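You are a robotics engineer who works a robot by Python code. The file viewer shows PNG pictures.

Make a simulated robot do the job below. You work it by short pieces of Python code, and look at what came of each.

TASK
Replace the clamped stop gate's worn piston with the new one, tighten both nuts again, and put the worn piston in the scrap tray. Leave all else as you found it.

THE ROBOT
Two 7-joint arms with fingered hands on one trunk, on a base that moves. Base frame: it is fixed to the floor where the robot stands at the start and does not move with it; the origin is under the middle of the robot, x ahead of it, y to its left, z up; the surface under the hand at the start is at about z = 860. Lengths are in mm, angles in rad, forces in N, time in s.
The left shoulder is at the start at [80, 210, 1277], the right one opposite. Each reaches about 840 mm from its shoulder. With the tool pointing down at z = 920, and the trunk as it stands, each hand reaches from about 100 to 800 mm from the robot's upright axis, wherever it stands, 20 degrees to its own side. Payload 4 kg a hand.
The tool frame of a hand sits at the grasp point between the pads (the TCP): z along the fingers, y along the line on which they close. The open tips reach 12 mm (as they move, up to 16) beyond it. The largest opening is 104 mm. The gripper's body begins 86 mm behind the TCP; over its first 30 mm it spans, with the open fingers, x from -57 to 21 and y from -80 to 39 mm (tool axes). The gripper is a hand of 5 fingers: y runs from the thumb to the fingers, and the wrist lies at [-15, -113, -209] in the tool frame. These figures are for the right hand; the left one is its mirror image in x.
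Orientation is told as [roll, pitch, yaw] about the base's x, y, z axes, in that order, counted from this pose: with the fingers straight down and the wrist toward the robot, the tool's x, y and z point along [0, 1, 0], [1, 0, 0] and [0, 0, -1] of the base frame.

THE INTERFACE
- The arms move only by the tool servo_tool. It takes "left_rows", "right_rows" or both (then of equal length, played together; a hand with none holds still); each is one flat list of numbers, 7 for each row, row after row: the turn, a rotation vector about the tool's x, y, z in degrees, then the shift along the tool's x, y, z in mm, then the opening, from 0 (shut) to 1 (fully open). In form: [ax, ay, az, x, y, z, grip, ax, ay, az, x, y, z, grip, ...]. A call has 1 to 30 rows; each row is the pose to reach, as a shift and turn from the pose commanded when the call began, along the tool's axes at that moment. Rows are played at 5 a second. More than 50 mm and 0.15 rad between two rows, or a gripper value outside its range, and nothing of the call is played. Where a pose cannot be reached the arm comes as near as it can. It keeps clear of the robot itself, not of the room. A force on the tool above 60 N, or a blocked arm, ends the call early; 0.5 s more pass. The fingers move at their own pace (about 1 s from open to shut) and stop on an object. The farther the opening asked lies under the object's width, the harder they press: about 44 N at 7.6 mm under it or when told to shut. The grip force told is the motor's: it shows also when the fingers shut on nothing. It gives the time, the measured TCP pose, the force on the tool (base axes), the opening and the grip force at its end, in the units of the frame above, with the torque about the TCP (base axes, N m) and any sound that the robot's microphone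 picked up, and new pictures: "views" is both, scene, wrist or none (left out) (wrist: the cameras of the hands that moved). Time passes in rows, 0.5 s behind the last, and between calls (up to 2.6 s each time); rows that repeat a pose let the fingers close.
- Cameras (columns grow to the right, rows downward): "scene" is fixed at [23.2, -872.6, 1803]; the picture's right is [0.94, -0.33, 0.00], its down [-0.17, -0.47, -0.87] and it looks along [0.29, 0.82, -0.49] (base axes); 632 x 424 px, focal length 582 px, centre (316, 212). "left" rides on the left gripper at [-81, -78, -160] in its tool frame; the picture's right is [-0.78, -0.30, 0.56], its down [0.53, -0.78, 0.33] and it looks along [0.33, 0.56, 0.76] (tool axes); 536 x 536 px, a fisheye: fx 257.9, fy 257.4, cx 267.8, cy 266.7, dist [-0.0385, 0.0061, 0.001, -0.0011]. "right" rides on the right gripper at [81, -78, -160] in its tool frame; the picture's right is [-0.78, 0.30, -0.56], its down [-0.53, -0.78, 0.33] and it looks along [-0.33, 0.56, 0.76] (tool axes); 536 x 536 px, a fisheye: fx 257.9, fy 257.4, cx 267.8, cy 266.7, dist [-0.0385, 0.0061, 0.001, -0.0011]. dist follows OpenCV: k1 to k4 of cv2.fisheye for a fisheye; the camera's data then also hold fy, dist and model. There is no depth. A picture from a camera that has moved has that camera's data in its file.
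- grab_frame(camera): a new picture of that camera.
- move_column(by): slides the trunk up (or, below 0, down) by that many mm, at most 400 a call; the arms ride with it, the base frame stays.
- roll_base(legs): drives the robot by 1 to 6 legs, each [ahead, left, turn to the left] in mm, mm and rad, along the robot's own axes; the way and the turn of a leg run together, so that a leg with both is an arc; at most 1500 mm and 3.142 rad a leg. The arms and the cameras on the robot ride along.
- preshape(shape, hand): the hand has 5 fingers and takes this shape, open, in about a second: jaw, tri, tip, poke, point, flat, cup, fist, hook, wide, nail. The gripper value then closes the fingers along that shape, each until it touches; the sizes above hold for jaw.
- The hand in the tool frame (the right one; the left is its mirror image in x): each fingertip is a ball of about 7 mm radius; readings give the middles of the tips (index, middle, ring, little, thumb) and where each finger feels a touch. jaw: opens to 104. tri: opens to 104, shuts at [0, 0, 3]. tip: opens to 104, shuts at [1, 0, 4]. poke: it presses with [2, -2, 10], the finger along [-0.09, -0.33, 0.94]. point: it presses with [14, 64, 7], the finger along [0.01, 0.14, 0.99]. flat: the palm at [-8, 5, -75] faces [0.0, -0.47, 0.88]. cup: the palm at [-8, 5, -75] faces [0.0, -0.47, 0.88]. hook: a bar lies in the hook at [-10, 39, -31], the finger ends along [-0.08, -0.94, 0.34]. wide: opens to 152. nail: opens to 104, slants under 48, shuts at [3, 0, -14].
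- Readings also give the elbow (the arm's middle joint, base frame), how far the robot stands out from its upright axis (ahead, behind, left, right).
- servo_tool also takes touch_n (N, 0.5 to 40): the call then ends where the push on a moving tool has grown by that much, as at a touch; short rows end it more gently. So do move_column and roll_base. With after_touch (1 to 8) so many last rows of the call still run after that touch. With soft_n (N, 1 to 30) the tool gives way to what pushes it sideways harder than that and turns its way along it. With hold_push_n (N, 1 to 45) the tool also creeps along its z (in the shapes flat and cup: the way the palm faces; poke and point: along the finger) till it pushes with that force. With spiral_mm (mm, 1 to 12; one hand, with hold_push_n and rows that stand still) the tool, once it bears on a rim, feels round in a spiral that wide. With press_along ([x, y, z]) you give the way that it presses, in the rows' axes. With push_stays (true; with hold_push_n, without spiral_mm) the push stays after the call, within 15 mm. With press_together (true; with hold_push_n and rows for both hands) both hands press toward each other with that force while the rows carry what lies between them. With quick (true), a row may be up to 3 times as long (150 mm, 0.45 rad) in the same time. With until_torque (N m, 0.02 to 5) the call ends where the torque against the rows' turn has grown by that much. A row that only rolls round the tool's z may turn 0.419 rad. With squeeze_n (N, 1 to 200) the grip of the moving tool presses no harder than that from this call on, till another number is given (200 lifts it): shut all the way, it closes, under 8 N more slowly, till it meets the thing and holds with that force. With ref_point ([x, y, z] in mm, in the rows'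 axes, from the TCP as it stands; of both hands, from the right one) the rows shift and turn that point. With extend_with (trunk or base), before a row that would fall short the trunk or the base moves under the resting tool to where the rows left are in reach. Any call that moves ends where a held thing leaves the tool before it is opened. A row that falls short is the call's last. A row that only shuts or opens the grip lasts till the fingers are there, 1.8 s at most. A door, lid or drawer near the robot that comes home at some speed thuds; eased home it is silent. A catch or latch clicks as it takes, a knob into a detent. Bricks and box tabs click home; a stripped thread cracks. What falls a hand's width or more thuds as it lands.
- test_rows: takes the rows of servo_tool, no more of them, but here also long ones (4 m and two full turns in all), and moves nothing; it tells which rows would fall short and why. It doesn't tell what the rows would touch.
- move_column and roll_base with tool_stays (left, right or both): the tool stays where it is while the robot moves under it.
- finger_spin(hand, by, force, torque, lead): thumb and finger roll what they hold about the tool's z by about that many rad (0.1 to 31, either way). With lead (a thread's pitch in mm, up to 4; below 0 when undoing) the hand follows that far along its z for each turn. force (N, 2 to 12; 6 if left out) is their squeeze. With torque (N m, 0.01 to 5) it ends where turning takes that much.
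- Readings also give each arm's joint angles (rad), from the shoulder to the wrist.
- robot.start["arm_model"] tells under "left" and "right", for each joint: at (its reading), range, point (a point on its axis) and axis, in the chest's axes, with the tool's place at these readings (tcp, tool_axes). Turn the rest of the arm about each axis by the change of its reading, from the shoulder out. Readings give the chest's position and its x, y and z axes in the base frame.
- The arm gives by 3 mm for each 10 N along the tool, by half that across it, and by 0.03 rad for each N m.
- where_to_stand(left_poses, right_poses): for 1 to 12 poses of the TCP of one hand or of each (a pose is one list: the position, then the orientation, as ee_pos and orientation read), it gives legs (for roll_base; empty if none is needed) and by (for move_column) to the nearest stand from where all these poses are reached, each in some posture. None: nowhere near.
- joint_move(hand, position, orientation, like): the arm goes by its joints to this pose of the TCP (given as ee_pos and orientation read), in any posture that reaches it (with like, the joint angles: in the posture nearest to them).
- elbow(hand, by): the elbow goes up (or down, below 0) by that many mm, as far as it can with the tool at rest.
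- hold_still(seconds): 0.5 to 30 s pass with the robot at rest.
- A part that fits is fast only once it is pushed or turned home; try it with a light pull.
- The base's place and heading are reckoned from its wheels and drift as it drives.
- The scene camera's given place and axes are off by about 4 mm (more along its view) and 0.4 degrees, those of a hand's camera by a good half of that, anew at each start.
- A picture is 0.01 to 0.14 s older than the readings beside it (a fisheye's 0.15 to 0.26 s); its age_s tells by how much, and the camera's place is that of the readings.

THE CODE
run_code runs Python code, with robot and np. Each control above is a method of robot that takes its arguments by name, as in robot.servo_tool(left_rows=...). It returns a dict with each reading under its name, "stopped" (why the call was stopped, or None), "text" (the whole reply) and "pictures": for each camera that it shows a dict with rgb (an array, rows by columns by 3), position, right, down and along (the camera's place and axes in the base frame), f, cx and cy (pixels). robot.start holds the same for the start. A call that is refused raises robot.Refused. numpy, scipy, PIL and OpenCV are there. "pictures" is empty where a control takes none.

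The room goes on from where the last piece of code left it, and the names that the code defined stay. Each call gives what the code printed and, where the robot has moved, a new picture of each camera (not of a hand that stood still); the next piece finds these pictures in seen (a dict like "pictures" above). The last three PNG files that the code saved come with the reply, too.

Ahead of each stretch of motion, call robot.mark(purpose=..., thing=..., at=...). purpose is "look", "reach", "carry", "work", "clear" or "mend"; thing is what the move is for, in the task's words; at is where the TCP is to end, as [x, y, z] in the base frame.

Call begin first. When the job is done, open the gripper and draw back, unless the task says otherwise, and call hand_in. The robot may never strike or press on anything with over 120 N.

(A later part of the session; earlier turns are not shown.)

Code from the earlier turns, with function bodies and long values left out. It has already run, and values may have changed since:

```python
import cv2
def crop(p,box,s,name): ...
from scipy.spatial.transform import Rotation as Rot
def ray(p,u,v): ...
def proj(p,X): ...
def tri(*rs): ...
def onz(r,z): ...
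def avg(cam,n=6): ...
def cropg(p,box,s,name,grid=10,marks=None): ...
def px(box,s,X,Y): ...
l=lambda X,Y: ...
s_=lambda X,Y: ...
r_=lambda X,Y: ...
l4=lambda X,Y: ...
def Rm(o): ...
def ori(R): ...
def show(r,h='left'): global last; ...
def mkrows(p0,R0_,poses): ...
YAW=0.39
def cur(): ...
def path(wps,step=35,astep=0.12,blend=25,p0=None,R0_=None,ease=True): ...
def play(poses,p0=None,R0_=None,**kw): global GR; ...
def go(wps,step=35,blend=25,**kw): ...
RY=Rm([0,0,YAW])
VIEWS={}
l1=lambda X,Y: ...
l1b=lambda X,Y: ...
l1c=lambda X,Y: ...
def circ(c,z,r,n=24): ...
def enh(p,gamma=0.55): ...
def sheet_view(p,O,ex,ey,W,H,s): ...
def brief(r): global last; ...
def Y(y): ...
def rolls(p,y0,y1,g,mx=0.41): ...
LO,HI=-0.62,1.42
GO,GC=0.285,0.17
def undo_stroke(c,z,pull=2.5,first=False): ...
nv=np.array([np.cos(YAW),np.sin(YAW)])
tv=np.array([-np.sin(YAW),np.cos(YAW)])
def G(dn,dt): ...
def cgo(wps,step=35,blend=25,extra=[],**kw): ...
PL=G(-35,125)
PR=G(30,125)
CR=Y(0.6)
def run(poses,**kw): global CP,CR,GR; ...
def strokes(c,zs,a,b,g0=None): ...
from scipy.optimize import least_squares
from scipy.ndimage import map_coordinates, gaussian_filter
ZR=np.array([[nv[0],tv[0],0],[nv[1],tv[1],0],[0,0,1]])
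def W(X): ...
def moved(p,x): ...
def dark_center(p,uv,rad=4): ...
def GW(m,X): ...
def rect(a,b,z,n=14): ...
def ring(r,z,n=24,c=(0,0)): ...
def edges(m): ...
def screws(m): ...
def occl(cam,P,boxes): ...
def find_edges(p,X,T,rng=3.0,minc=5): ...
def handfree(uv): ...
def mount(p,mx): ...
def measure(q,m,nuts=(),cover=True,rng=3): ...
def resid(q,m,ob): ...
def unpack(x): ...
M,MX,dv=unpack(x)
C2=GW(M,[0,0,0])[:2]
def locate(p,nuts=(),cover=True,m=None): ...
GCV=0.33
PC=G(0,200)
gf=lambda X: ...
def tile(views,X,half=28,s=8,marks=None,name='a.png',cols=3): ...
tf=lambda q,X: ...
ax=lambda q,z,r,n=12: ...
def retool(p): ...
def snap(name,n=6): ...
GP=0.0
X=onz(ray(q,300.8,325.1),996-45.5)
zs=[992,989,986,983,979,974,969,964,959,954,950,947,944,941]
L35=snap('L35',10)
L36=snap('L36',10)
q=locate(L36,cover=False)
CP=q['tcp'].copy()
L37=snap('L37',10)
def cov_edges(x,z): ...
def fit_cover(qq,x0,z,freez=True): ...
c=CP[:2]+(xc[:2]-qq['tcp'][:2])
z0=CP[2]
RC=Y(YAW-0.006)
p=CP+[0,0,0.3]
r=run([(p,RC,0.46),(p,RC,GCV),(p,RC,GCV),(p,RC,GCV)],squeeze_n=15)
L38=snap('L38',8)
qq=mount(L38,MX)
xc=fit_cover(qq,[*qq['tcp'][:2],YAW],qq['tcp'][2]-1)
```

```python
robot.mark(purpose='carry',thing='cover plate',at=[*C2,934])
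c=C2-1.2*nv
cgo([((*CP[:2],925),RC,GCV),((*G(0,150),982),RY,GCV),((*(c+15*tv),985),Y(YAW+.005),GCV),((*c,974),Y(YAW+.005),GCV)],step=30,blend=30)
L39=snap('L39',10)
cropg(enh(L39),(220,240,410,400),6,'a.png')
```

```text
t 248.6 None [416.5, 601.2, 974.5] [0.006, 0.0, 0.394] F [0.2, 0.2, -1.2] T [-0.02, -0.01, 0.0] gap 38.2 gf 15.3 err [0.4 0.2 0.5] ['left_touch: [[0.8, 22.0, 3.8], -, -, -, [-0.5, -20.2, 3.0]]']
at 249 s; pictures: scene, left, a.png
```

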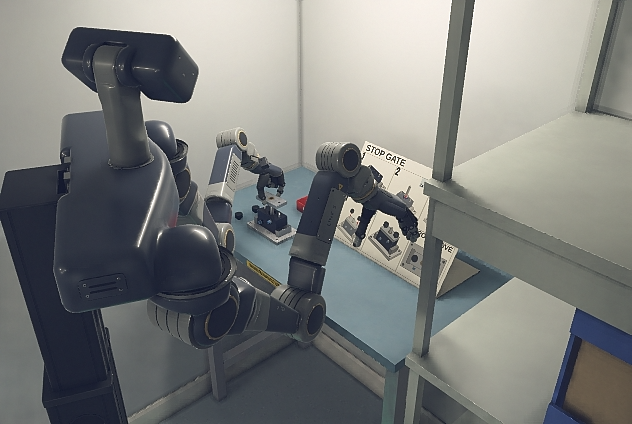

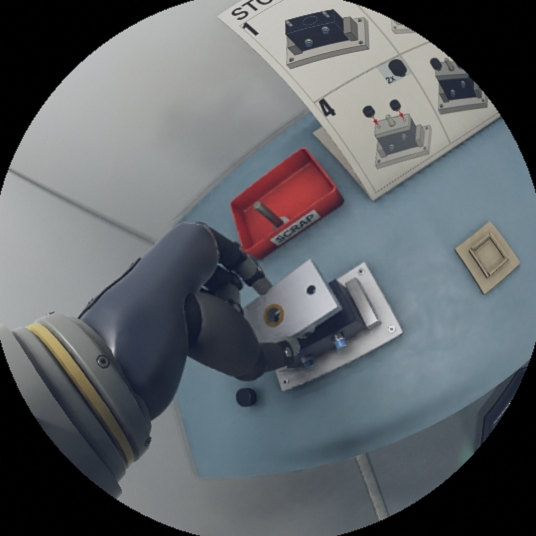

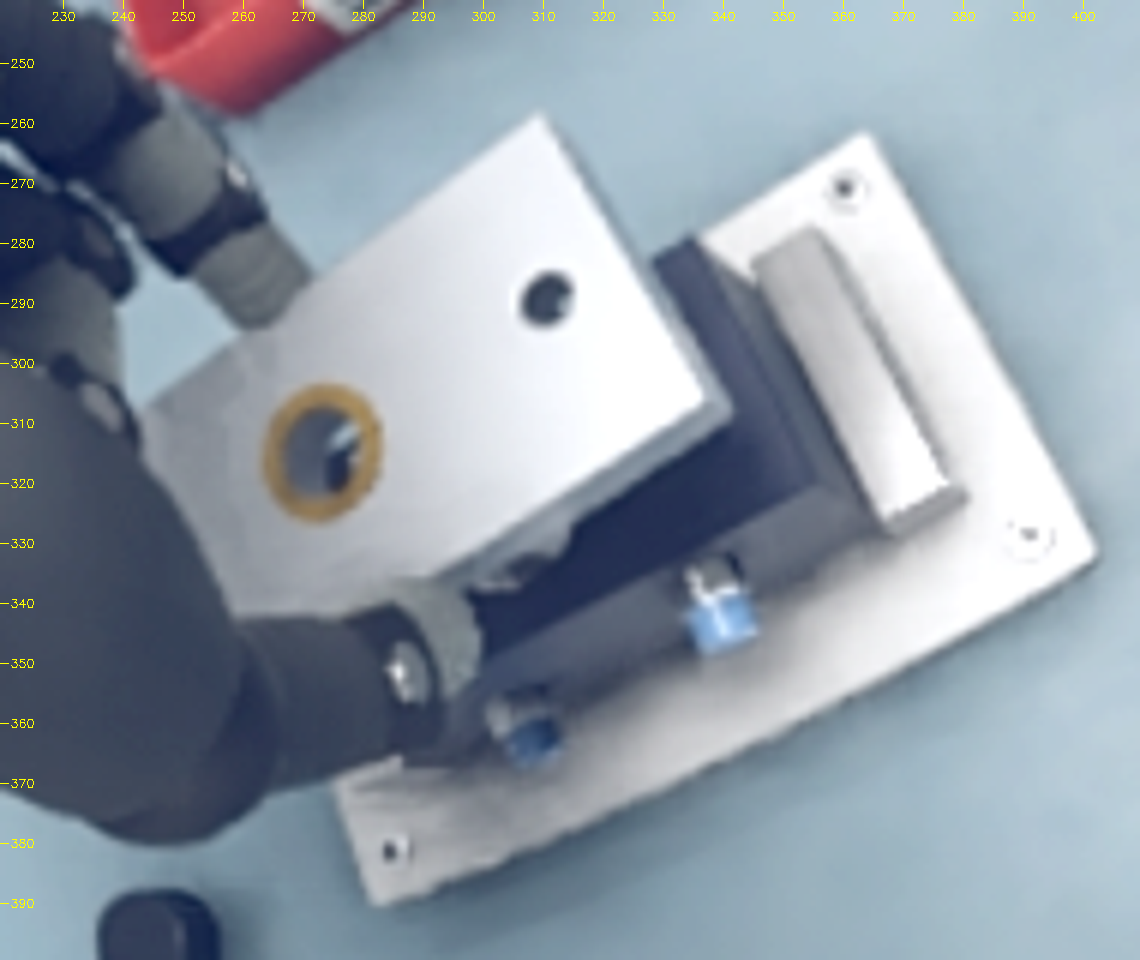

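```python
def cov6(x):
    P,T=rect(M['cn'],M['ct'],0,20);P2,T2=ring(M['rb'],0);P3,T3=rect(M['cn'],M['ct'],-M['th'],20);P4,T4=ring(3.6,0,10,(0,-35))
    sel=np.r_[20:40,60:80]
    P=np.r_[P,P2,P3[sel],P4];T=np.r_[T,T2,T3[sel],T4]
    Rr=ZR@Rot.from_euler('xyz',x[3:6]).as_matrix(); return P@Rr.T+x[:3],T@Rr.T
def fit6(qq,x0,rngs=(5,3,2,1.2,1.2)):
    x=np.array(x0,float)
    for rng in rngs:
        P,T=cov6(x); e,n,ok=find_edges(qq,P,T,rng); ok&=handfree(e)|((np.arange(len(e))>=80)&(np.arange(len(e))<104))
        if rng>2: ok[104:]=False
        f=lambda x:np.r_[((proj(qq,cov6(x)[0])-e)*n).sum(1)[ok]/.3,(x-x0)/[5,5,1.5,.05,.1,.1]]
        s=least_squares(f,x,loss='cauchy',x_scale=[1,1,1,.01,.01,.01]);x=s.x
    cov=np.linalg.inv(s.jac.T@s.jac)
    print('cover gate-frame',((x[:3]-[*C2,0])@ZR).round(2),'rot(n,t,z)',x[3:].round(4),'sd',np.sqrt(np.diag(cov)).round(3),'n',ok.sum(),'med',round(np.median(abs(s.fun))*.3,2),'in tool',tf(qq,x[:3])); return x
for k in ('L18','L19','L20','L38'):
    qq=VIEWS[k].get('fit') or mount(VIEWS[k],MX); fit6(qq,np.r_[qq['tcp']+[0,0,0],0,0,0])
# gate pose from base plate only
_measure=measure
def measure(q,m,nuts=(),cover=True,rng=3):
    e,n,ok,so,sok=_measure(q,m,nuts,cover is True,rng)
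    if cover=='held':
        uv=proj(q,cov6(np.r_[q['tcp'],0,0,0])[0][:144]); mk=np.zeros((536,536),np.uint8); cv2.fillConvexPoly(mk,cv2.convexHull(uv.astype(np.int32)),1); mk=cv2.dilate(mk,np.ones((15,15),np.uint8))
        u=np.clip(e.round().astype(int),0,535); ok&=mk[u[:,1],u[:,0]]==0
    return e,n,ok,so,sok
q=locate(L39,cover='held')
x6=fit6(q,np.r_[q['tcp']+[0,0,-1],0,0,0.05])
cropg(enh(q),(220,240,410,400),6,'a.png',marks=list(cov6(x6)[0])+list(GW(M,edges(M)[0][:56])))
```

```text
cover gate-frame [ 5.0000e-02 -1.4000e-01  9.3395e+02] rot(n,t,z) [ 0.0059  0.0025 -0.0004] sd [0.134 0.157 0.392 0.007 0.008 0.003] n 83 med 0.11 in tool [ 0.13  0.27 -1.54]
cover gate-frame [ -1.16  -1.18 983.99] rot(n,t,z) [0.0048 0.0088 0.0015] sd [0.13  0.152 0.327 0.006 0.008 0.003] n 95 med 0.14 in tool [-0.16  0.39 -1.89]
cover gate-frame [ -2.88 201.63 874.88] rot(n,t,z) [ 0.003  -0.0104 -0.    ] sd [0.126 0.185 0.331 0.007 0.008 0.003] n 78 med 0.09 in tool [-0.13  0.43 -1.69]
cover gate-frame [ -1.28 201.24 871.28] rot(n,t,z) [ 0.019  -0.0064 -0.0075] sd [0.159 0.247 0.432 0.009 0.01  0.003] n 72 med 0.09 in tool [0.46 1.42 1.31]
true tcp [415.7 600.8 974.4] ori [0.0023 0.0016 0.3954] gate frame [ -1.7  -0.  974.4] minus cmd [-0.4 -0.2  0.4] n 55 med 0.14
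cover gate-frame [-7.5000e-01  4.9000e-01  9.7271e+02] rot(n,t,z) [-0.0087 -0.0056  0.0601] sd [0.125 0.146 0.343 0.006 0.009 0.003] n 93 med 0.11 in tool [0.53 0.91 1.71]
at 249 s; pictures: a.png
```

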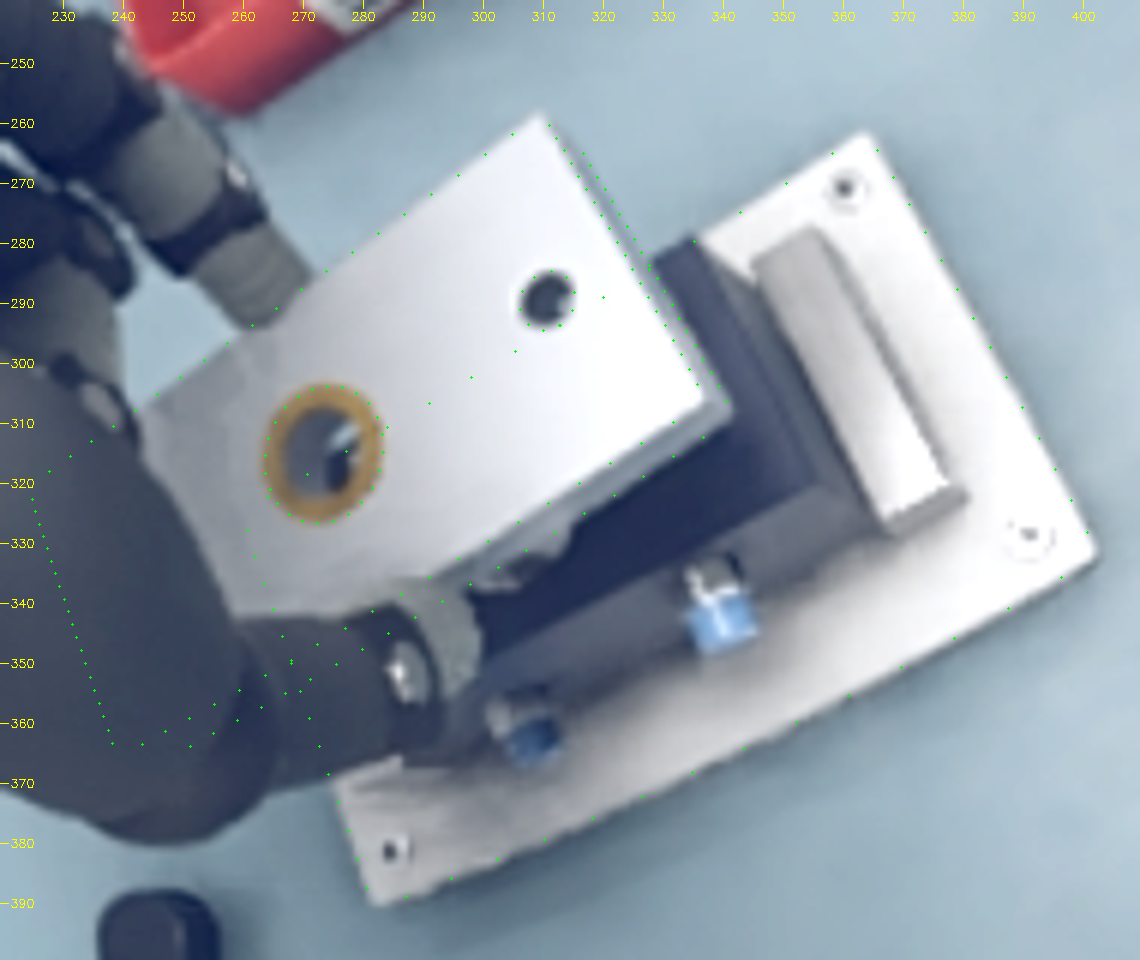

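```python
c=CP[:2]+0.75*nv-0.49*tv; RK=Y(ori(CR)[2]-0.06); z0=CP[2]
r=run([((*c,z0-d),RK,GCV) for d in (1,3,6,9,13,17,21,24,27,30,34,37,40,43)],touch_n=3)
L40=snap('L40',10)
q=locate(L40,cover='held')
x6=fit6(q,np.r_[q['tcp']+[0,0,-1],0,0,0.0])
cropg(enh(q),(220,240,410,400),6,'a.png',marks=list(cov6(x6)[0]))
```

```text
t 251.1 stopped in row 10 (left hand): the force on the tool changed by as much as was asked; the commanded pose now lies on the row's line, as far along as the tool got [416.3, 601.1, 950.9] [0.007, 0.003, 0.337] F [-0.4, 0.1, -1.4] T [-0.01, -0.02, 0.04] gap 38.3 gf 15.3 err [-0.7  0.2  0. ] ['left_touch: [[1.1, 22.9, 3.9], -, -, -, [0.4, -21.5, 3.1]]', "stopped in row 10 (left hand): the force on the tool changed by as much as was asked; the commanded pose now lies on the row's line, as far along as the tool got"]
true tcp [416.1 600.3 950.2] ori [0.0049 0.0022 0.3363] gate frame [-1.400e+00 -6.000e-01  9.502e+02] minus cmd [-0.9 -0.5 -0.7] n 38 med 0.11
cover gate-frame [-2.2000e-01  6.2000e-01  9.4847e+02] rot(n,t,z) [-0.0563  0.0158 -0.0224] sd [0.163 0.166 0.443 0.006 0.008 0.003] n 88 med 0.1 in tool [1.32 1.16 1.69]
at 251 s; pictures: scene, left, a.png
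```

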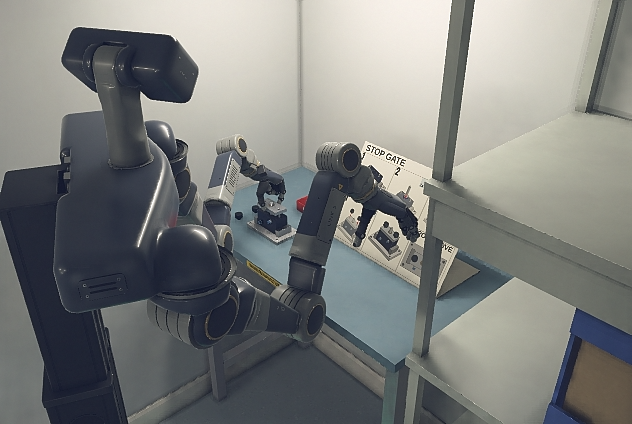

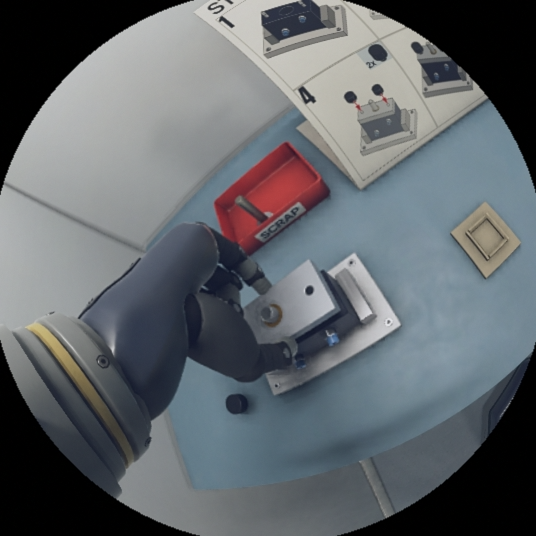

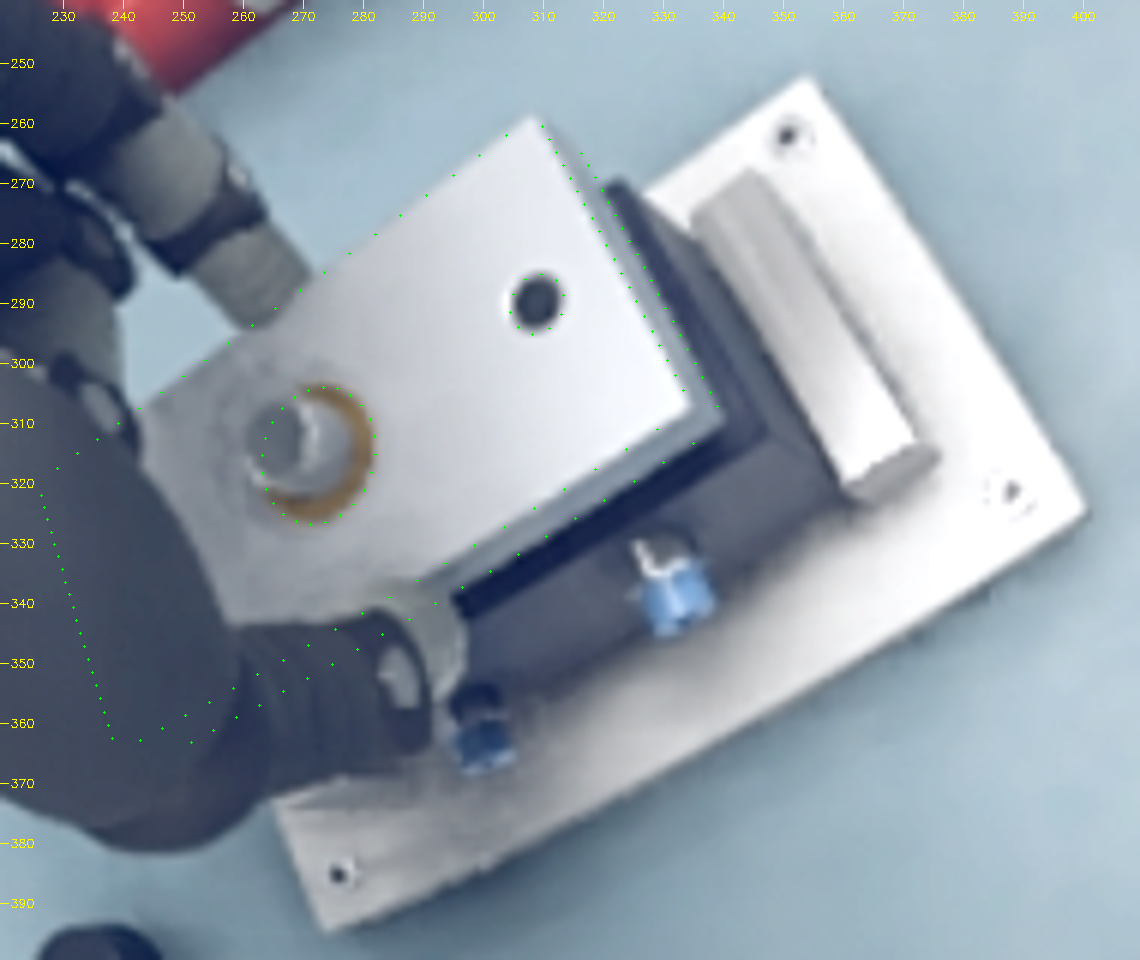

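```python
c=CP[:2]+0.5*nv-0.2*tv; RK=Y(ori(CR)[2]+0.027); z0=CP[2]
r=run([((*c,z0-d),RK,GCV) for d in (-0.3,1.5,3.5,6,9,12,14.5,17,19.5)],touch_n=4)
L41=snap('L41',10)
q=locate(L41,cover='held')
x6=fit6(q,np.r_[q['tcp']+[0,0,-1],0,0,0.0])
cropg(enh(q),(220,240,410,400),6,'a.png',marks=list(cov6(x6)[0]))
```

```text
t 253.7 stopped in row 9 (left hand): the force on the tool changed by as much as was asked; the commanded pose now lies on the row's line, as far along as the tool got [417.9, 599.9, 936.5] [0.003, -0.002, 0.369] F [-0.3, 0.5, -0.5] T [0.02, -0.05, 0.1] gap 38.4 gf 15.1 err [ 0.4 -1.   0. ] ['left_touch: [[-0.4, 22.2, 4.0], -, -, -, [0.0, -22.9, 3.3]]', "stopped in row 9 (left hand): the force on the tool changed by as much as was asked; the commanded pose now lies on the row's line, as far along as the tool got"]
true tcp [416.9 600.2 935.9] ori [ 0.0051 -0.0029  0.3691] gate frame [-8.000e-01 -1.000e+00  9.359e+02] minus cmd [-0.6 -0.6 -0.6] n 39 med 0.12
cover gate-frame [ 5.0000e-02 -3.7000e-01  9.3408e+02] rot(n,t,z) [ 0.0133  0.0081 -0.0151] sd [0.145 0.17  0.412 0.008 0.008 0.003] n 78 med 0.1 in tool [0.66 0.81 1.83]
at 254 s; pictures: scene, left, a.png
```

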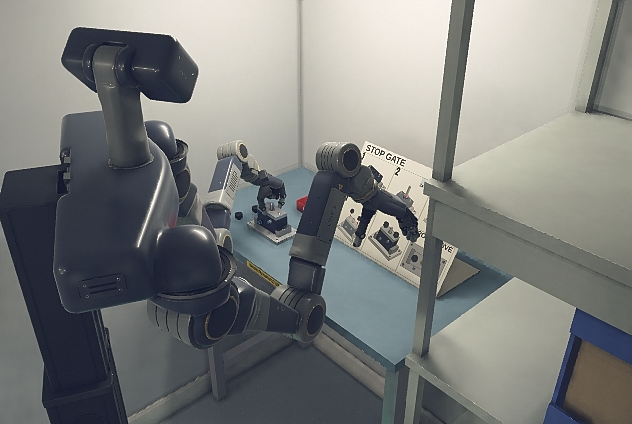

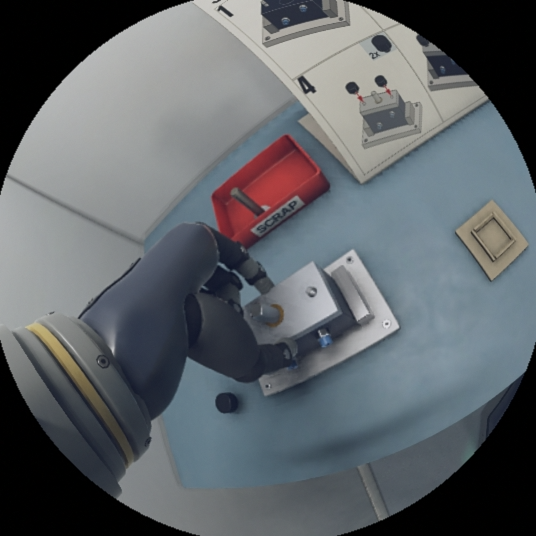

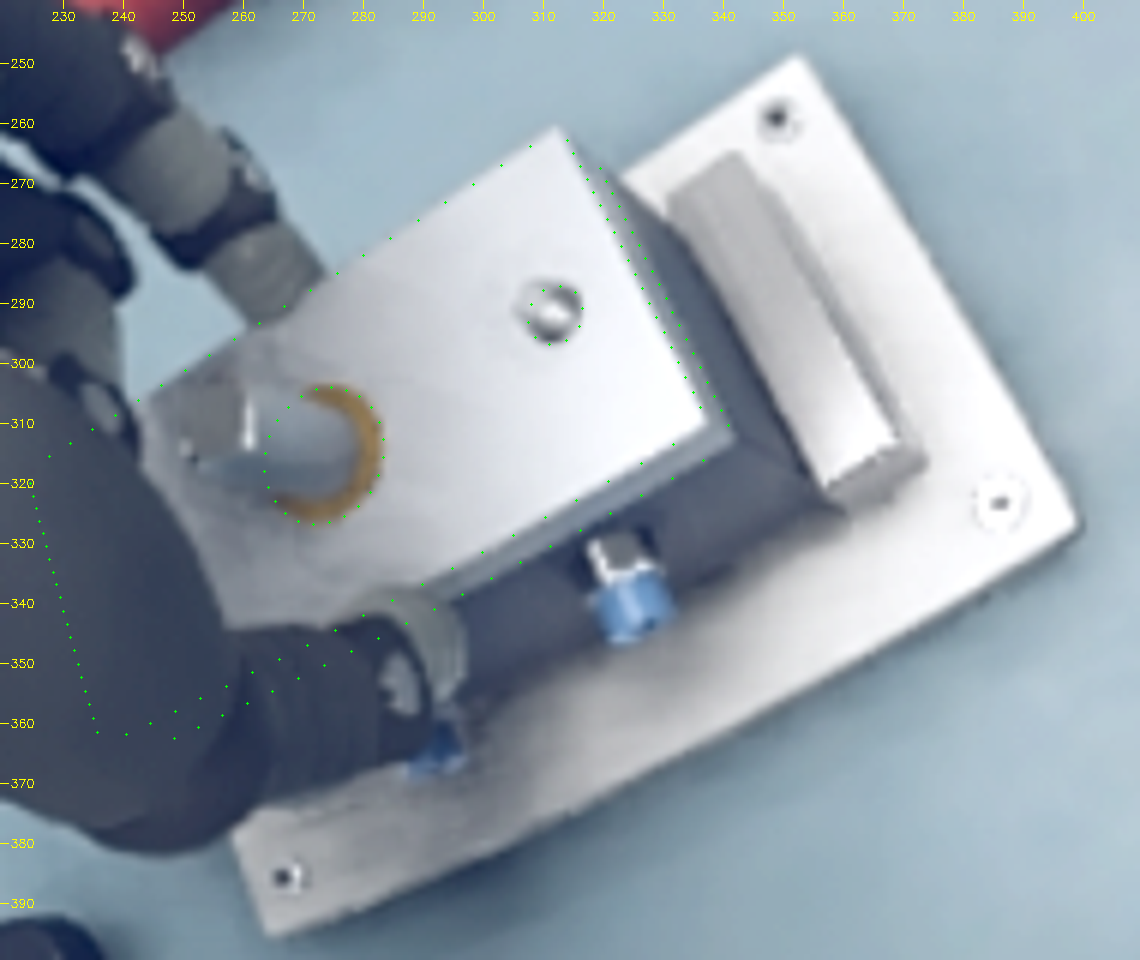

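```python
def nut_outline(q,c,r,h,tilt=(0,0),n=48):
    Rr=Rot.from_rotvec([tilt[0],tilt[1],0]).as_matrix()
    a=np.linspace(0,2*np.pi,120,endpoint=False); cs=np.c_[np.cos(a),np.sin(a)]
    P=np.r_[np.c_[(r-.6)*cs,0*a],np.c_[r*cs,0*a-.8],np.c_[r*cs,0*a-h]]@Rr.T+c
    uv=proj(q,P); b=np.linspace(0,2*np.pi,n,endpoint=False); N=np.c_[np.cos(b),np.sin(b)]
    i=(uv@N.T).argmax(0); return uv[i],N
def nut_meas(q,c,r,h,rng,tilt=(0,0),mask=None):
    uv,N=nut_outline(q,c,r,h,tilt); g=gaussian_filter(q['rgb'].astype(float).mean(2),.5)
    s=np.arange(-rng-.5,rng+.51,.25); Q=uv[:,None]+s[None,:,None]*N[:,None]
    pr=map_coordinates(g,[Q[...,1],Q[...,0]],order=1); gr=pr[:,4:]-pr[:,:-4]; sm=s[2:-2]; i=gr.argmax(1)
    ok=(i>0)&(i<len(sm)-1)&(gr.max(1)>4)
    w=np.clip(gr-0.7*gr.max(1)[:,None],0,None)*(np.abs(sm[None]-sm[i][:,None])<1.3); off=(w*sm).sum(1)/(w.sum(1)+1e-9)
    e=uv+off[:,None]*N
    if mask is not None: ok&=mask(e)
    return e,N,ok
def nut_res(q,c,r,h,ob,tilt=(0,0)):
    e,N,ok=ob; return ((nut_outline(q,c,r,h,tilt)[0]-e)*N).sum(1)[ok]/.3
vs=['L1','L2','L4','L5','L7','L8','L9']
x=np.r_[GW(M,[0,-35,953.8]),12,13.]
for rng in (3,2,1.5):
    obs=[nut_meas(VIEWS[k]['fit'],x[:3],x[3],x[4],rng) for k in vs]
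    s=least_squares(lambda x:np.concatenate([nut_res(VIEWS[k]['fit'],x[:3],x[3],x[4],o) for k,o in zip(vs,obs)]),x,loss='cauchy');x=s.x
print('right nut as found',((x[:3]-[*C2,0])@ZR).round(2),x[3:].round(2),np.median(abs(s.fun))*.3)
NRAD,NH,NZ=x[3],x[4],x[2]
def fit_nut(q,c0,zs=0.7,mask=None,tilts=1e-4,rngs=(5,3,2,1.5),pr=True):
    x0=np.r_[c0,0,0]; x=x0.copy()
    for rng in rngs:
        ob=nut_meas(q,x[:3],NRAD,NH,rng,x[3:],mask)
        s=least_squares(lambda x:np.r_[nut_res(q,x[:3],NRAD,NH,ob,x[3:]),(x-x0)/[10,10,zs,tilts,tilts]],x,loss='cauchy',x_scale=[1,1,1,.02,.02]);x=s.x
    if pr: print('nut',x[:3].round(2),'tilt',x[3:].round(3),'gate',((x[:3]-[*C2,0])@ZR).round(2),'tool',tf(q,x[:3]),'n',ob[2].sum(),'med',round(np.median(abs(s.fun))*.3,2))
    return x
for k in ('L1','L2'): fit_nut(VIEWS[k]['fit'],GW(M,[0,35,NZ]),zs=.01)
for k in ('L20','L21','L37','L38'):
    qq=mount(VIEWS[k],MX)
    for P_ in (PL,PR): fit_nut(qq,[*P_,879.5],zs=2)
for k in ('L24','L34','L36'): fit_nut(VIEWS[k]['fit'],[*PL,879.5],zs=.1)
fit_nut(VIEWS['L14']['fit'],[*PL,879.5],zs=2);fit_nut(VIEWS['L15']['fit'],[*PL,879.5],zs=2);fit_nut(VIEWS['L15']['fit'],[*PR,879.5],zs=2);fit_nut(VIEWS['L10']['fit'],[*PL,879.5],zs=2);
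```

```text
right nut as found [ 1.600e-01 -3.461e+01  9.538e+02] [12.44 12.67] 0.1655693915031736
nut [404.04 634.05 953.8 ] tilt [0. 0.] gate [1.900e-01 3.514e+01 9.538e+02] tool [ 0.95  4.28 63.21] n 48 med 0.1
nut [404.1  633.83 953.8 ] tilt [0. 0.] gate [1.700e-01 3.491e+01 9.538e+02] tool [ 0.85  2.51 -4.3 ] n 48 med 0.17
nut [333.52 706.18 881.54] tilt [ 0. -0.] gate [-37.61 128.66 881.54] tool [-72.92 -34.63  -8.63] n 41 med 0.09
nut [395.49 730.26 879.87] tilt [-0. -0.] gate [ 28.87 127.38 879.87] tool [-74.5   31.84  -7.04] n 43 med 0.08
nut [336.02 705.02 881.57] tilt [ 0. -0.] gate [-35.73 126.64 881.57] tool [-72.42 -34.68  22.3 ] n 45 med 0.1
nut [397.69 728.93 879.8 ] tilt [ 0. -0.] gate [ 30.39 125.31 879.8 ] tool [-74.09  31.43  24.08] n 45 med 0.08
nut [336.65 703.24 880.58] tilt [-0. -0.] gate [-35.83 124.75 880.58] tool [-73.88 -34.6   15.68] n 44 med 0.09
nut [398.46 727.21 879.08] tilt [ 0. -0.] gate [ 30.45 123.43 879.08] tool [-75.48  31.67  17.2 ] n 45 med 0.08
nut [334.58 705.71 881.16] tilt [ 0. -0.] gate [-36.81 127.82 881.16] tool [-73.05 -33.86  -8.78] n 42 med 0.08
nut [396.58 729.78 879.35] tilt [ 0. -0.] gate [ 29.69 126.51 879.35] tool [-74.13  32.65  -7.06] n 42 med 0.07
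nut [335.47 704.65 879.49] tilt [ 0. -0.] gate [-36.39 126.51 879.49] tool [126.22 -35.34 124.34] n 48 med 0.1
nut [335.39 704.68 879.5 ] tilt [ 0. -0.] gate [-36.45 126.57 879.5 ] tool [125.57 -36.29 117.32] n 48 med 0.07
nut [335.57 703.9  879.48] tilt [0. 0.] gate [-36.58 125.78 879.48] tool [126.26 -36.48  98.32] n 48 med 0.12
nut [334.78 705.76 878.28] tilt [-0.  0.] gate [-36.61 127.79 878.28] tool [ 16.91 -62.24  -1.6 ] n 48 med 0.06
nut [334.82 705.4  879.2 ] tilt [ 0. -0.] gate [-36.7  127.45 879.2 ] tool [ 14.09 -62.66  28.69] n 48 med 0.09
nut [396.41 729.61 877.71] tilt [-0. -0.] gate [ 29.47 126.43 877.71] tool [ 0.15  2.03 29.8 ] n 47 med 0.09
nut [334.83 704.77 879.74] tilt [0. 0.] gate [-36.93 126.86 879.74] tool [  55.18 -154.5    71.69] n 48 med 0.06
at 254 s; pictures: none, as the robot has not moved
```

```python
SL=GW(M,[0.17,35.0,0])[:2];SR=GW(M,[0.16,-34.8,0])[:2]
PLn=np.array([335.1,705.0]);PRn=np.array([396.6,729.5])
robot.mark(purpose='clear',thing='cover plate',at=[*C2,975])
CP=q['tcp'].copy();p=CP.copy()
run([(p,CR,0.52),(p+[0,0,12],CR,0.55),(p+[0,0,38],RY,0.55)])
L42=snap('L42',8);q=locate(L42);x6=fit6(q,np.r_[C2,933.8,0,0,0.0])
CP=q['tcp'].copy()
robot.mark(purpose='reach',thing='left nut',at=[*PLn,876.5])
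YP=0.9
cgo([((*G(-25,95),975),Y(0.7),0.4),((*PLn,935),Y(YP),0.36),((*PLn,900),Y(YP),0.35)],blend=30)
L43=snap('L43',8);qq=mount(L43,MX);xn=fit_nut(qq,[*PLn,879.5],zs=.7)
cropg(enh(q),(230,240,410,400),6,'a.png')
cropg(enh(qq),(230,260,350,380),7,'b.png',marks=circ(xn,xn[2],NRAD))
```

```text
t 255.6 None [417.3, 599.1, 973.9] [0.003, 0.001, 0.392] F [-0.6, -0.5, -1.8] T [-0.03, 0.0, 0.01] gap 56.8 gf 0.1 err [ 0.4 -1.1 -0. ] []
true tcp [416.7 600.1 972.9] ori [ 0.0019 -0.0033  0.395 ] gate frame [ -1.   -1.1 972.9] minus cmd [-0.1 -0.1 -1. ] n 83 med 0.13
cover gate-frame [-1.5000e-01 -2.1000e-01  9.3492e+02] rot(n,t,z) [ 0.0197  0.0089 -0.0126] sd [0.143 0.2   0.553 0.014 0.009 0.004] n 80 med 0.07 in tool [ 0.78  0.69 37.96]
t 257.6 None [336.0, 704.6, 900.9] [-0.002, -0.005, 0.9] F [-1.0, -0.6, -0.3] T [0.02, 0.03, -0.01] gap 36.1 gf 0.0 err [ 0.9 -0.4  0.9] []
nut [335.32 706.4  879.53] tilt [ 0. -0.] gate [-35.86 128.18 879.53] tool [ 0.6   0.17 21.87] n 47 med 0.09
at 258 s; pictures: scene, left, a.png, b.png
```

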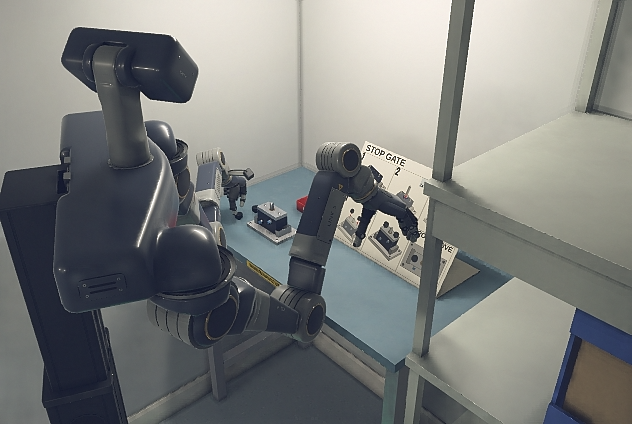

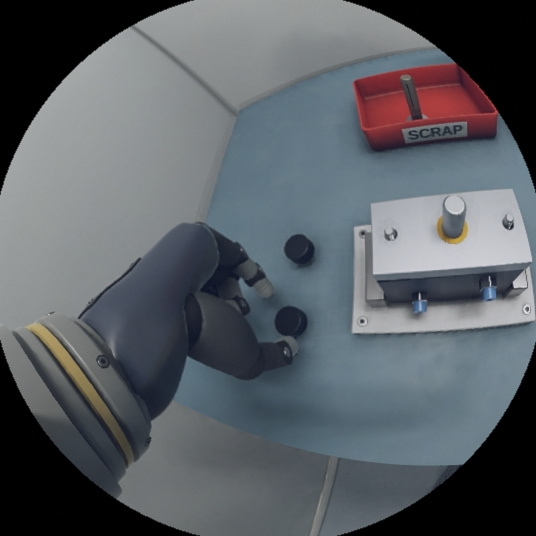

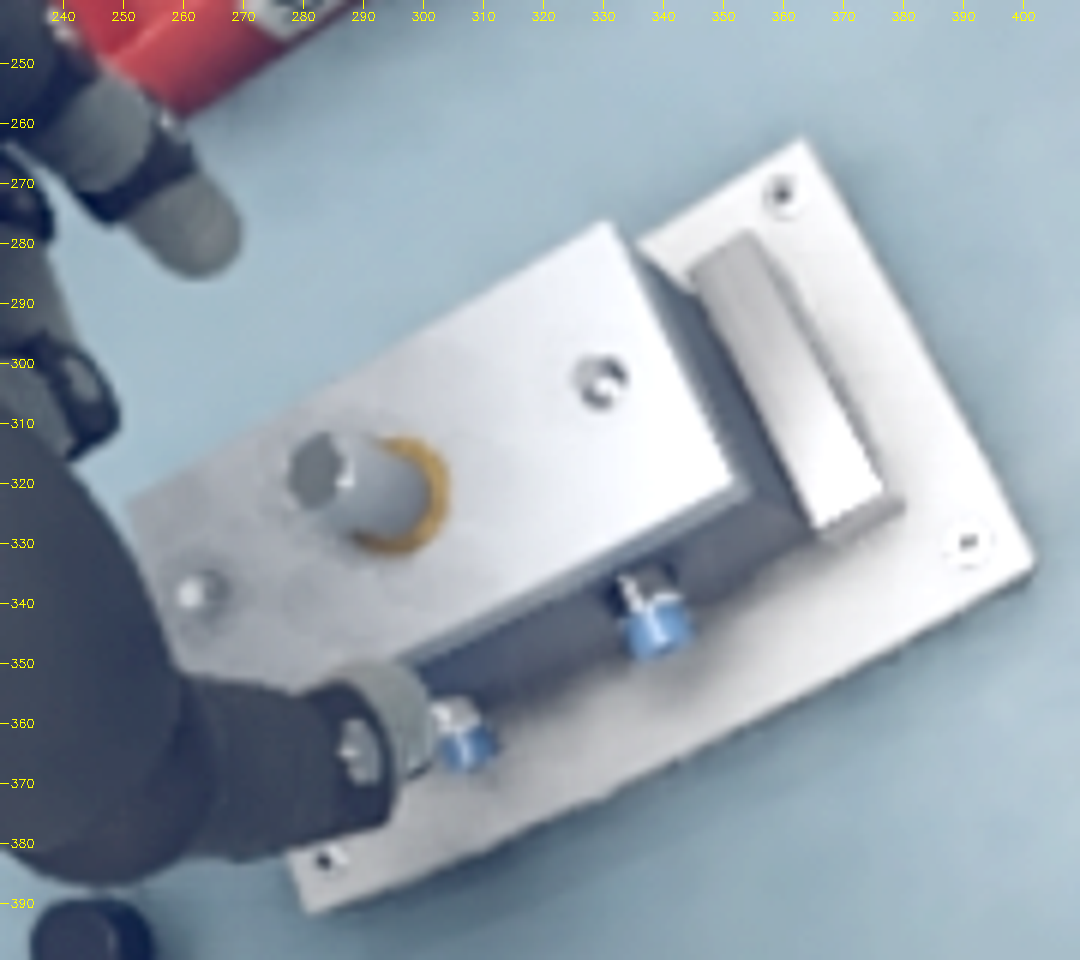

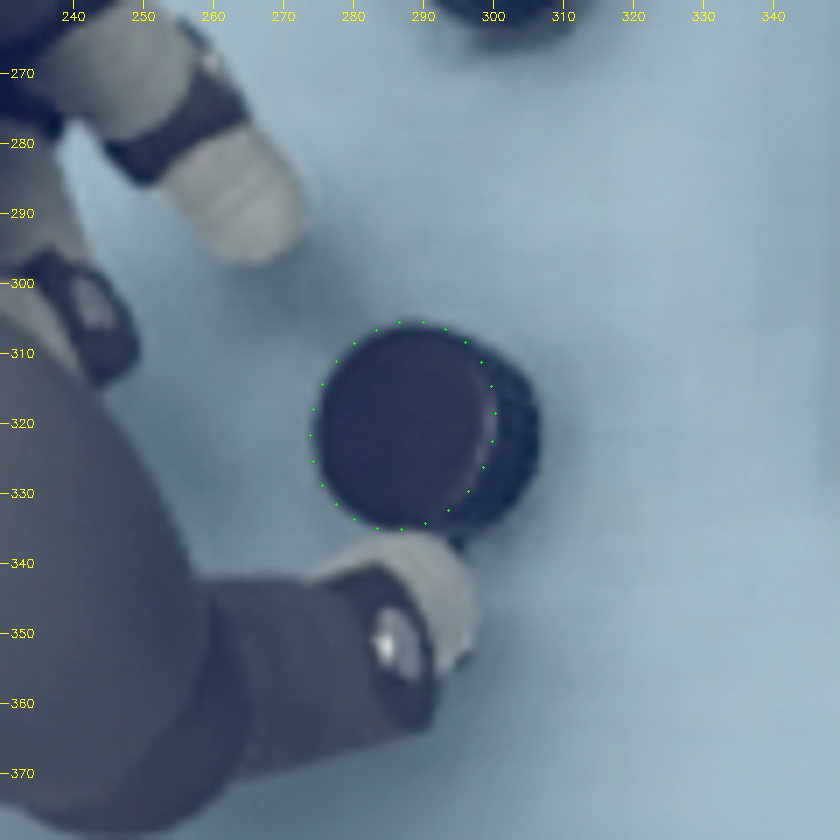

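```python
def grab_nut(qq,xn):
    d=xn[:3]-qq['tcp']; R=qq['R']
    t=CP+d-R@np.array([0.3,0.5,-3.0])
    run([(t+[0,0,17],CR,0.34),(t+[0,0,6],CR,0.32),(t,CR,0.31),(t,CR,GC),(t,CR,GC)],squeeze_n=12)
    return t
t=grab_nut(qq,xn)
robot.mark(purpose='carry',thing='left nut',at=[*SL,955])
off=CP-np.array([*PLn,876.5]);print(off)
cgo([((*t[:2],930),Y(0.95),GC),((*G(-15,80),975),Y(1.25),GC),((*SL,975),Y(HI),GC),((*SL,961),Y(HI),GC)],step=30,blend=25)
L44=snap('L44',10);q=locate(L44,nuts=(35,))
thumbmask=lambda e:~((e[:,1]>322)&(e[:,0]>266))
xn=fit_nut(q,q['tcp']+[0,0,3],zs=.7,mask=thumbmask,tilts=0.03)
cropg(enh(q),(240,270,380,400),7,'a.png',marks=circ(xn,xn[2],NRAD)+circ(SL,938.5,2,8))
```

```text
t 260.0 None [335.0, 704.9, 876.0] [-0.002, -0.005, 0.9] F [0.37, 0.13, 0.21] T [0.02, 0.0, 0.03] gap 22.8 gf 12.3 err [ 0.3 -0.1  0.9] ['left_touch: [[-2.0, 10.4, 3.1], -, -, -, [2.3, -12.9, 2.0]]']
[-0.35450021 -0.00264688 -1.36776236]
t 262.1 None [403.6, 633.7, 963.4] [0.007, -0.004, 1.424] F [0.2, 0.5, -1.0] T [0.02, -0.01, -0.01] gap 22.8 gf 11.7 err [-0.5 -0.2  2.4] ['left_touch: [[-1.9, 12.5, 3.4], -, -, -, [0.5, -12.3, 2.0]]']
true tcp [405.2 634.1 963.8] ori [ 0.0063 -0.0051  1.4283] gate frame [  1.3  34.7 963.8] minus cmd [1.2 0.1 2.8] n 112 med 0.19
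nut [405.34 634.72 966.73] tilt [0.018 0.002] gate [  1.65  35.26 966.73] tool [ 0.01  0.69 -2.91] n 35 med 0.06
at 262 s; pictures: scene, left, a.png
```

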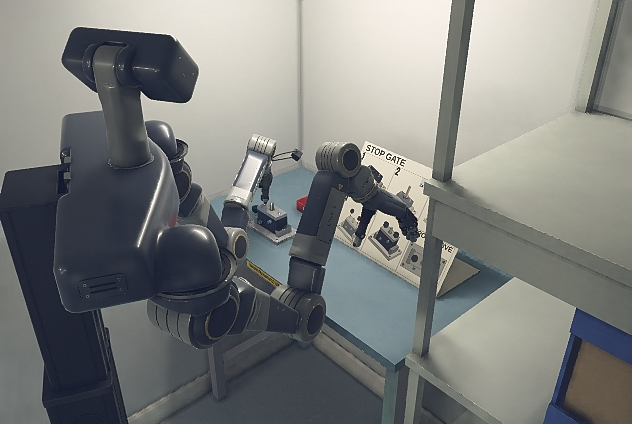

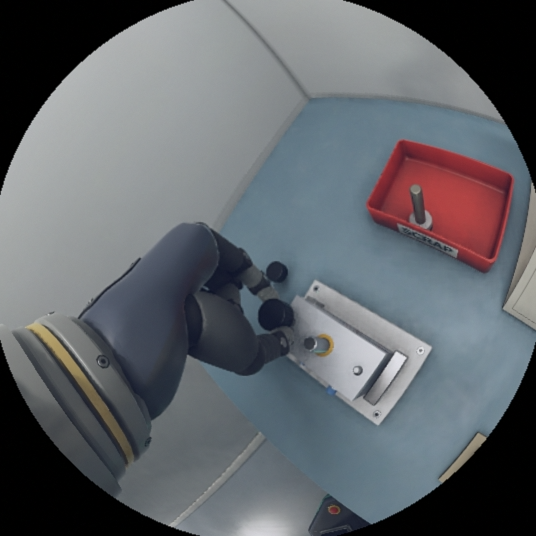

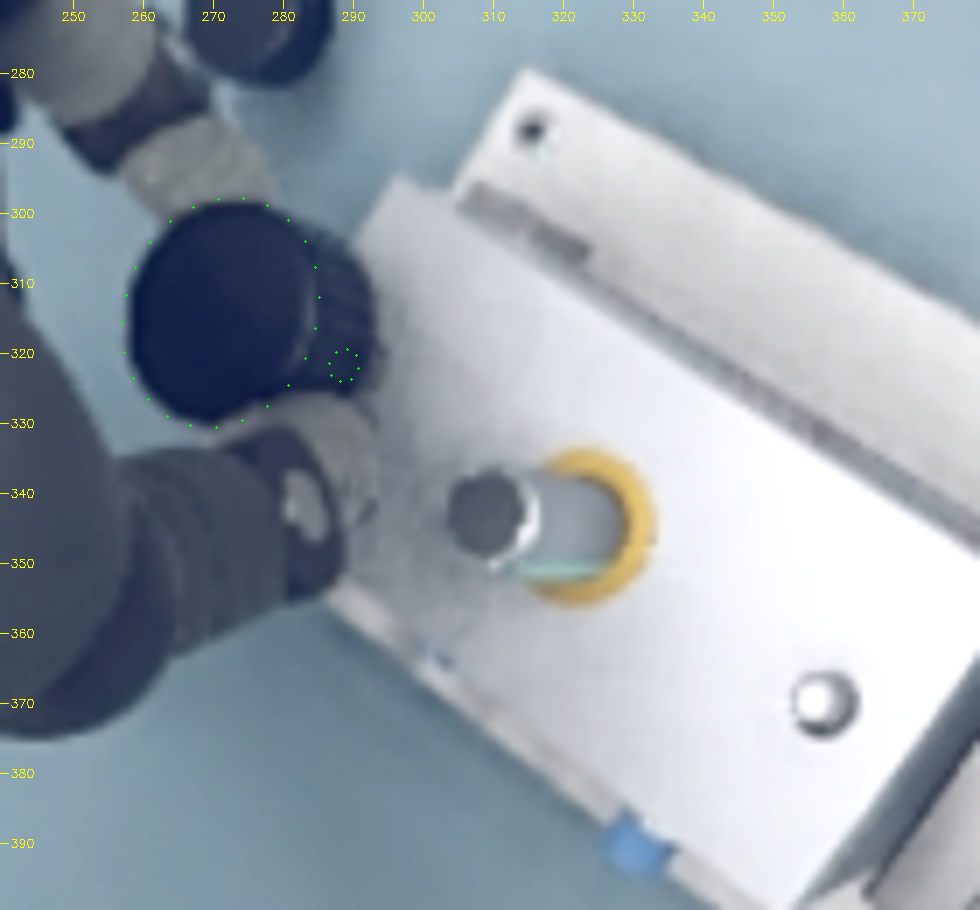

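```python
bot=xn[:2]+20*np.array([-xn[4],xn[3]])*0.6
c=CP[:2]+(SL-bot); z0=CP[2]; print(c,SL-bot)
r=run([((*c,z0-d),CR,GC) for d in (2,4,6,7.5,9,10.5,12,13.5)],touch_n=2.5)
L45=snap('L45',10);q=locate(L45,nuts=(35,))
xn=fit_nut(q,q['tcp']+[0,0,3],zs=.7,mask=thumbmask,tilts=0.03)
cropg(enh(q),(240,270,380,400),7,'a.png',marks=circ(xn,xn[2],NRAD))
```

```text
[402.78940192 632.88191212] [-1.26451124 -1.02539071]
t 264.0 stopped in row 7 (left hand): the force on the tool changed by as much as was asked; the commanded pose now lies on the row's line, as far along as the tool got [403.2, 634.4, 955.1] [0.007, -0.004, 1.422] F [0.9, -0.6, 1.0] T [-0.01, -0.02, 0.03] gap 22.4 gf 12.2 err [0.4 1.5 0. ] ['left_touch: [[-2.5, 11.9, 2.5], -, -, -, [-2.5, -11.8, 3.0]]', "stopped in row 7 (left hand): the force on the tool changed by as much as was asked; the commanded pose now lies on the row's line, as far along as the tool got"]
true tcp [403.8 633.5 954.4] ori [ 0.0075 -0.0032  1.4265] gate frame [-3.000e-01  3.480e+01  9.544e+02] minus cmd [ 1.   0.6 -0.7] n 111 med 0.19
nut [403.91 634.62 957.25] tilt [0.01  0.004] gate [2.9000e-01 3.5710e+01 9.5725e+02] tool [ 0.02  1.11 -2.89] n 36 med 0.09
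at 264 s; pictures: scene, left, a.png
```

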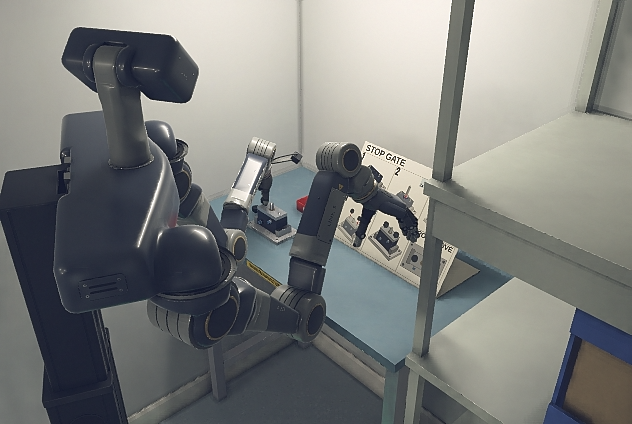

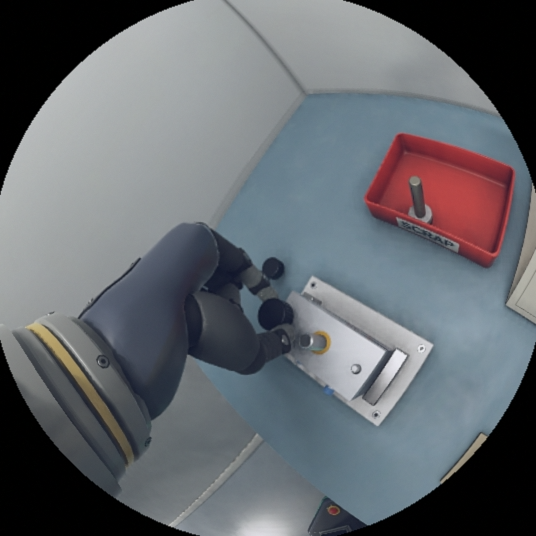

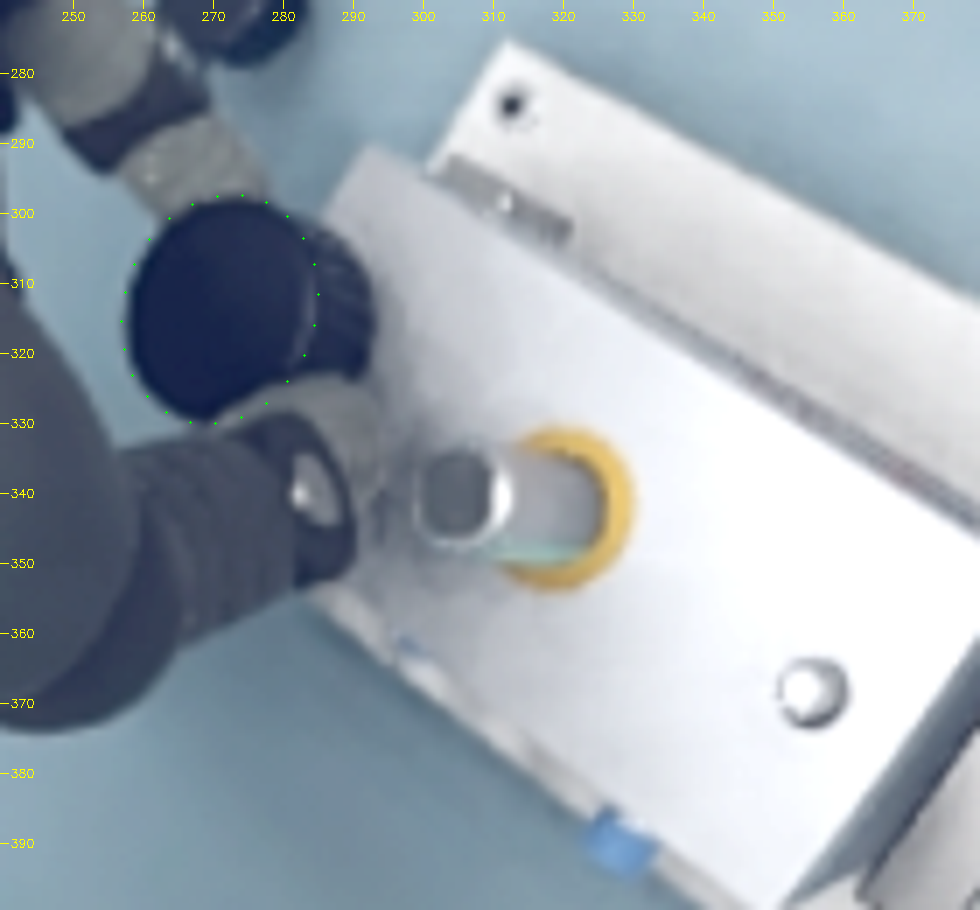

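```python
robot.mark(purpose='work',thing='left nut',at=[*SL,951])
c=CP[:2]+np.array([0.2,-0.3]); zt=CP[2]
p=np.array([*c,zt-2.2])
r=run([(p,Y(HI),GC)]+rolls(p,HI,LO,GC,0.3)+[(p+[0,0,2],Y(LO),GC)]+[(p+[0,0,4.6],Y(LO),GC)]*3,until_torque=0.12)
L46=snap('L46',10);q=locate(L46,nuts=(35,))
xn=fit_nut(q,q['tcp']+[0,0,1],zs=1.5,mask=thumbmask,tilts=0.03)
cropg(enh(q),(220,230,380,400),6,'a.png',marks=circ(xn,xn[2],NRAD))
```

```text
t 266.4 None [403.4, 633.4, 955.1] [-0.001, 0.003, -0.616] F [1.13, 1.0, -2.24] T [-0.02, -0.02, 0.04] gap 22.1 gf 12.2 err [ 0.4  0.8 -2.4] ['left_touch: [[-2.3, 11.8, 2.6], -, -, -, [-1.3, -11.8, 1.5]]']
true tcp [402.9 634.3 954. ] ori [-0.0027  0.0011 -0.6105] gate frame [-7.00e-01  3.58e+01  9.54e+02] minus cmd [-0.1  1.7 -3.5] n 102 med 0.22
nut [404.79 634.3  955.84] tilt [-0.005 -0.014] gate [  0.98  35.08 955.84] tool [ 1.04  1.55 -1.89] n 36 med 0.1
at 266 s; pictures: scene, left, a.png
```

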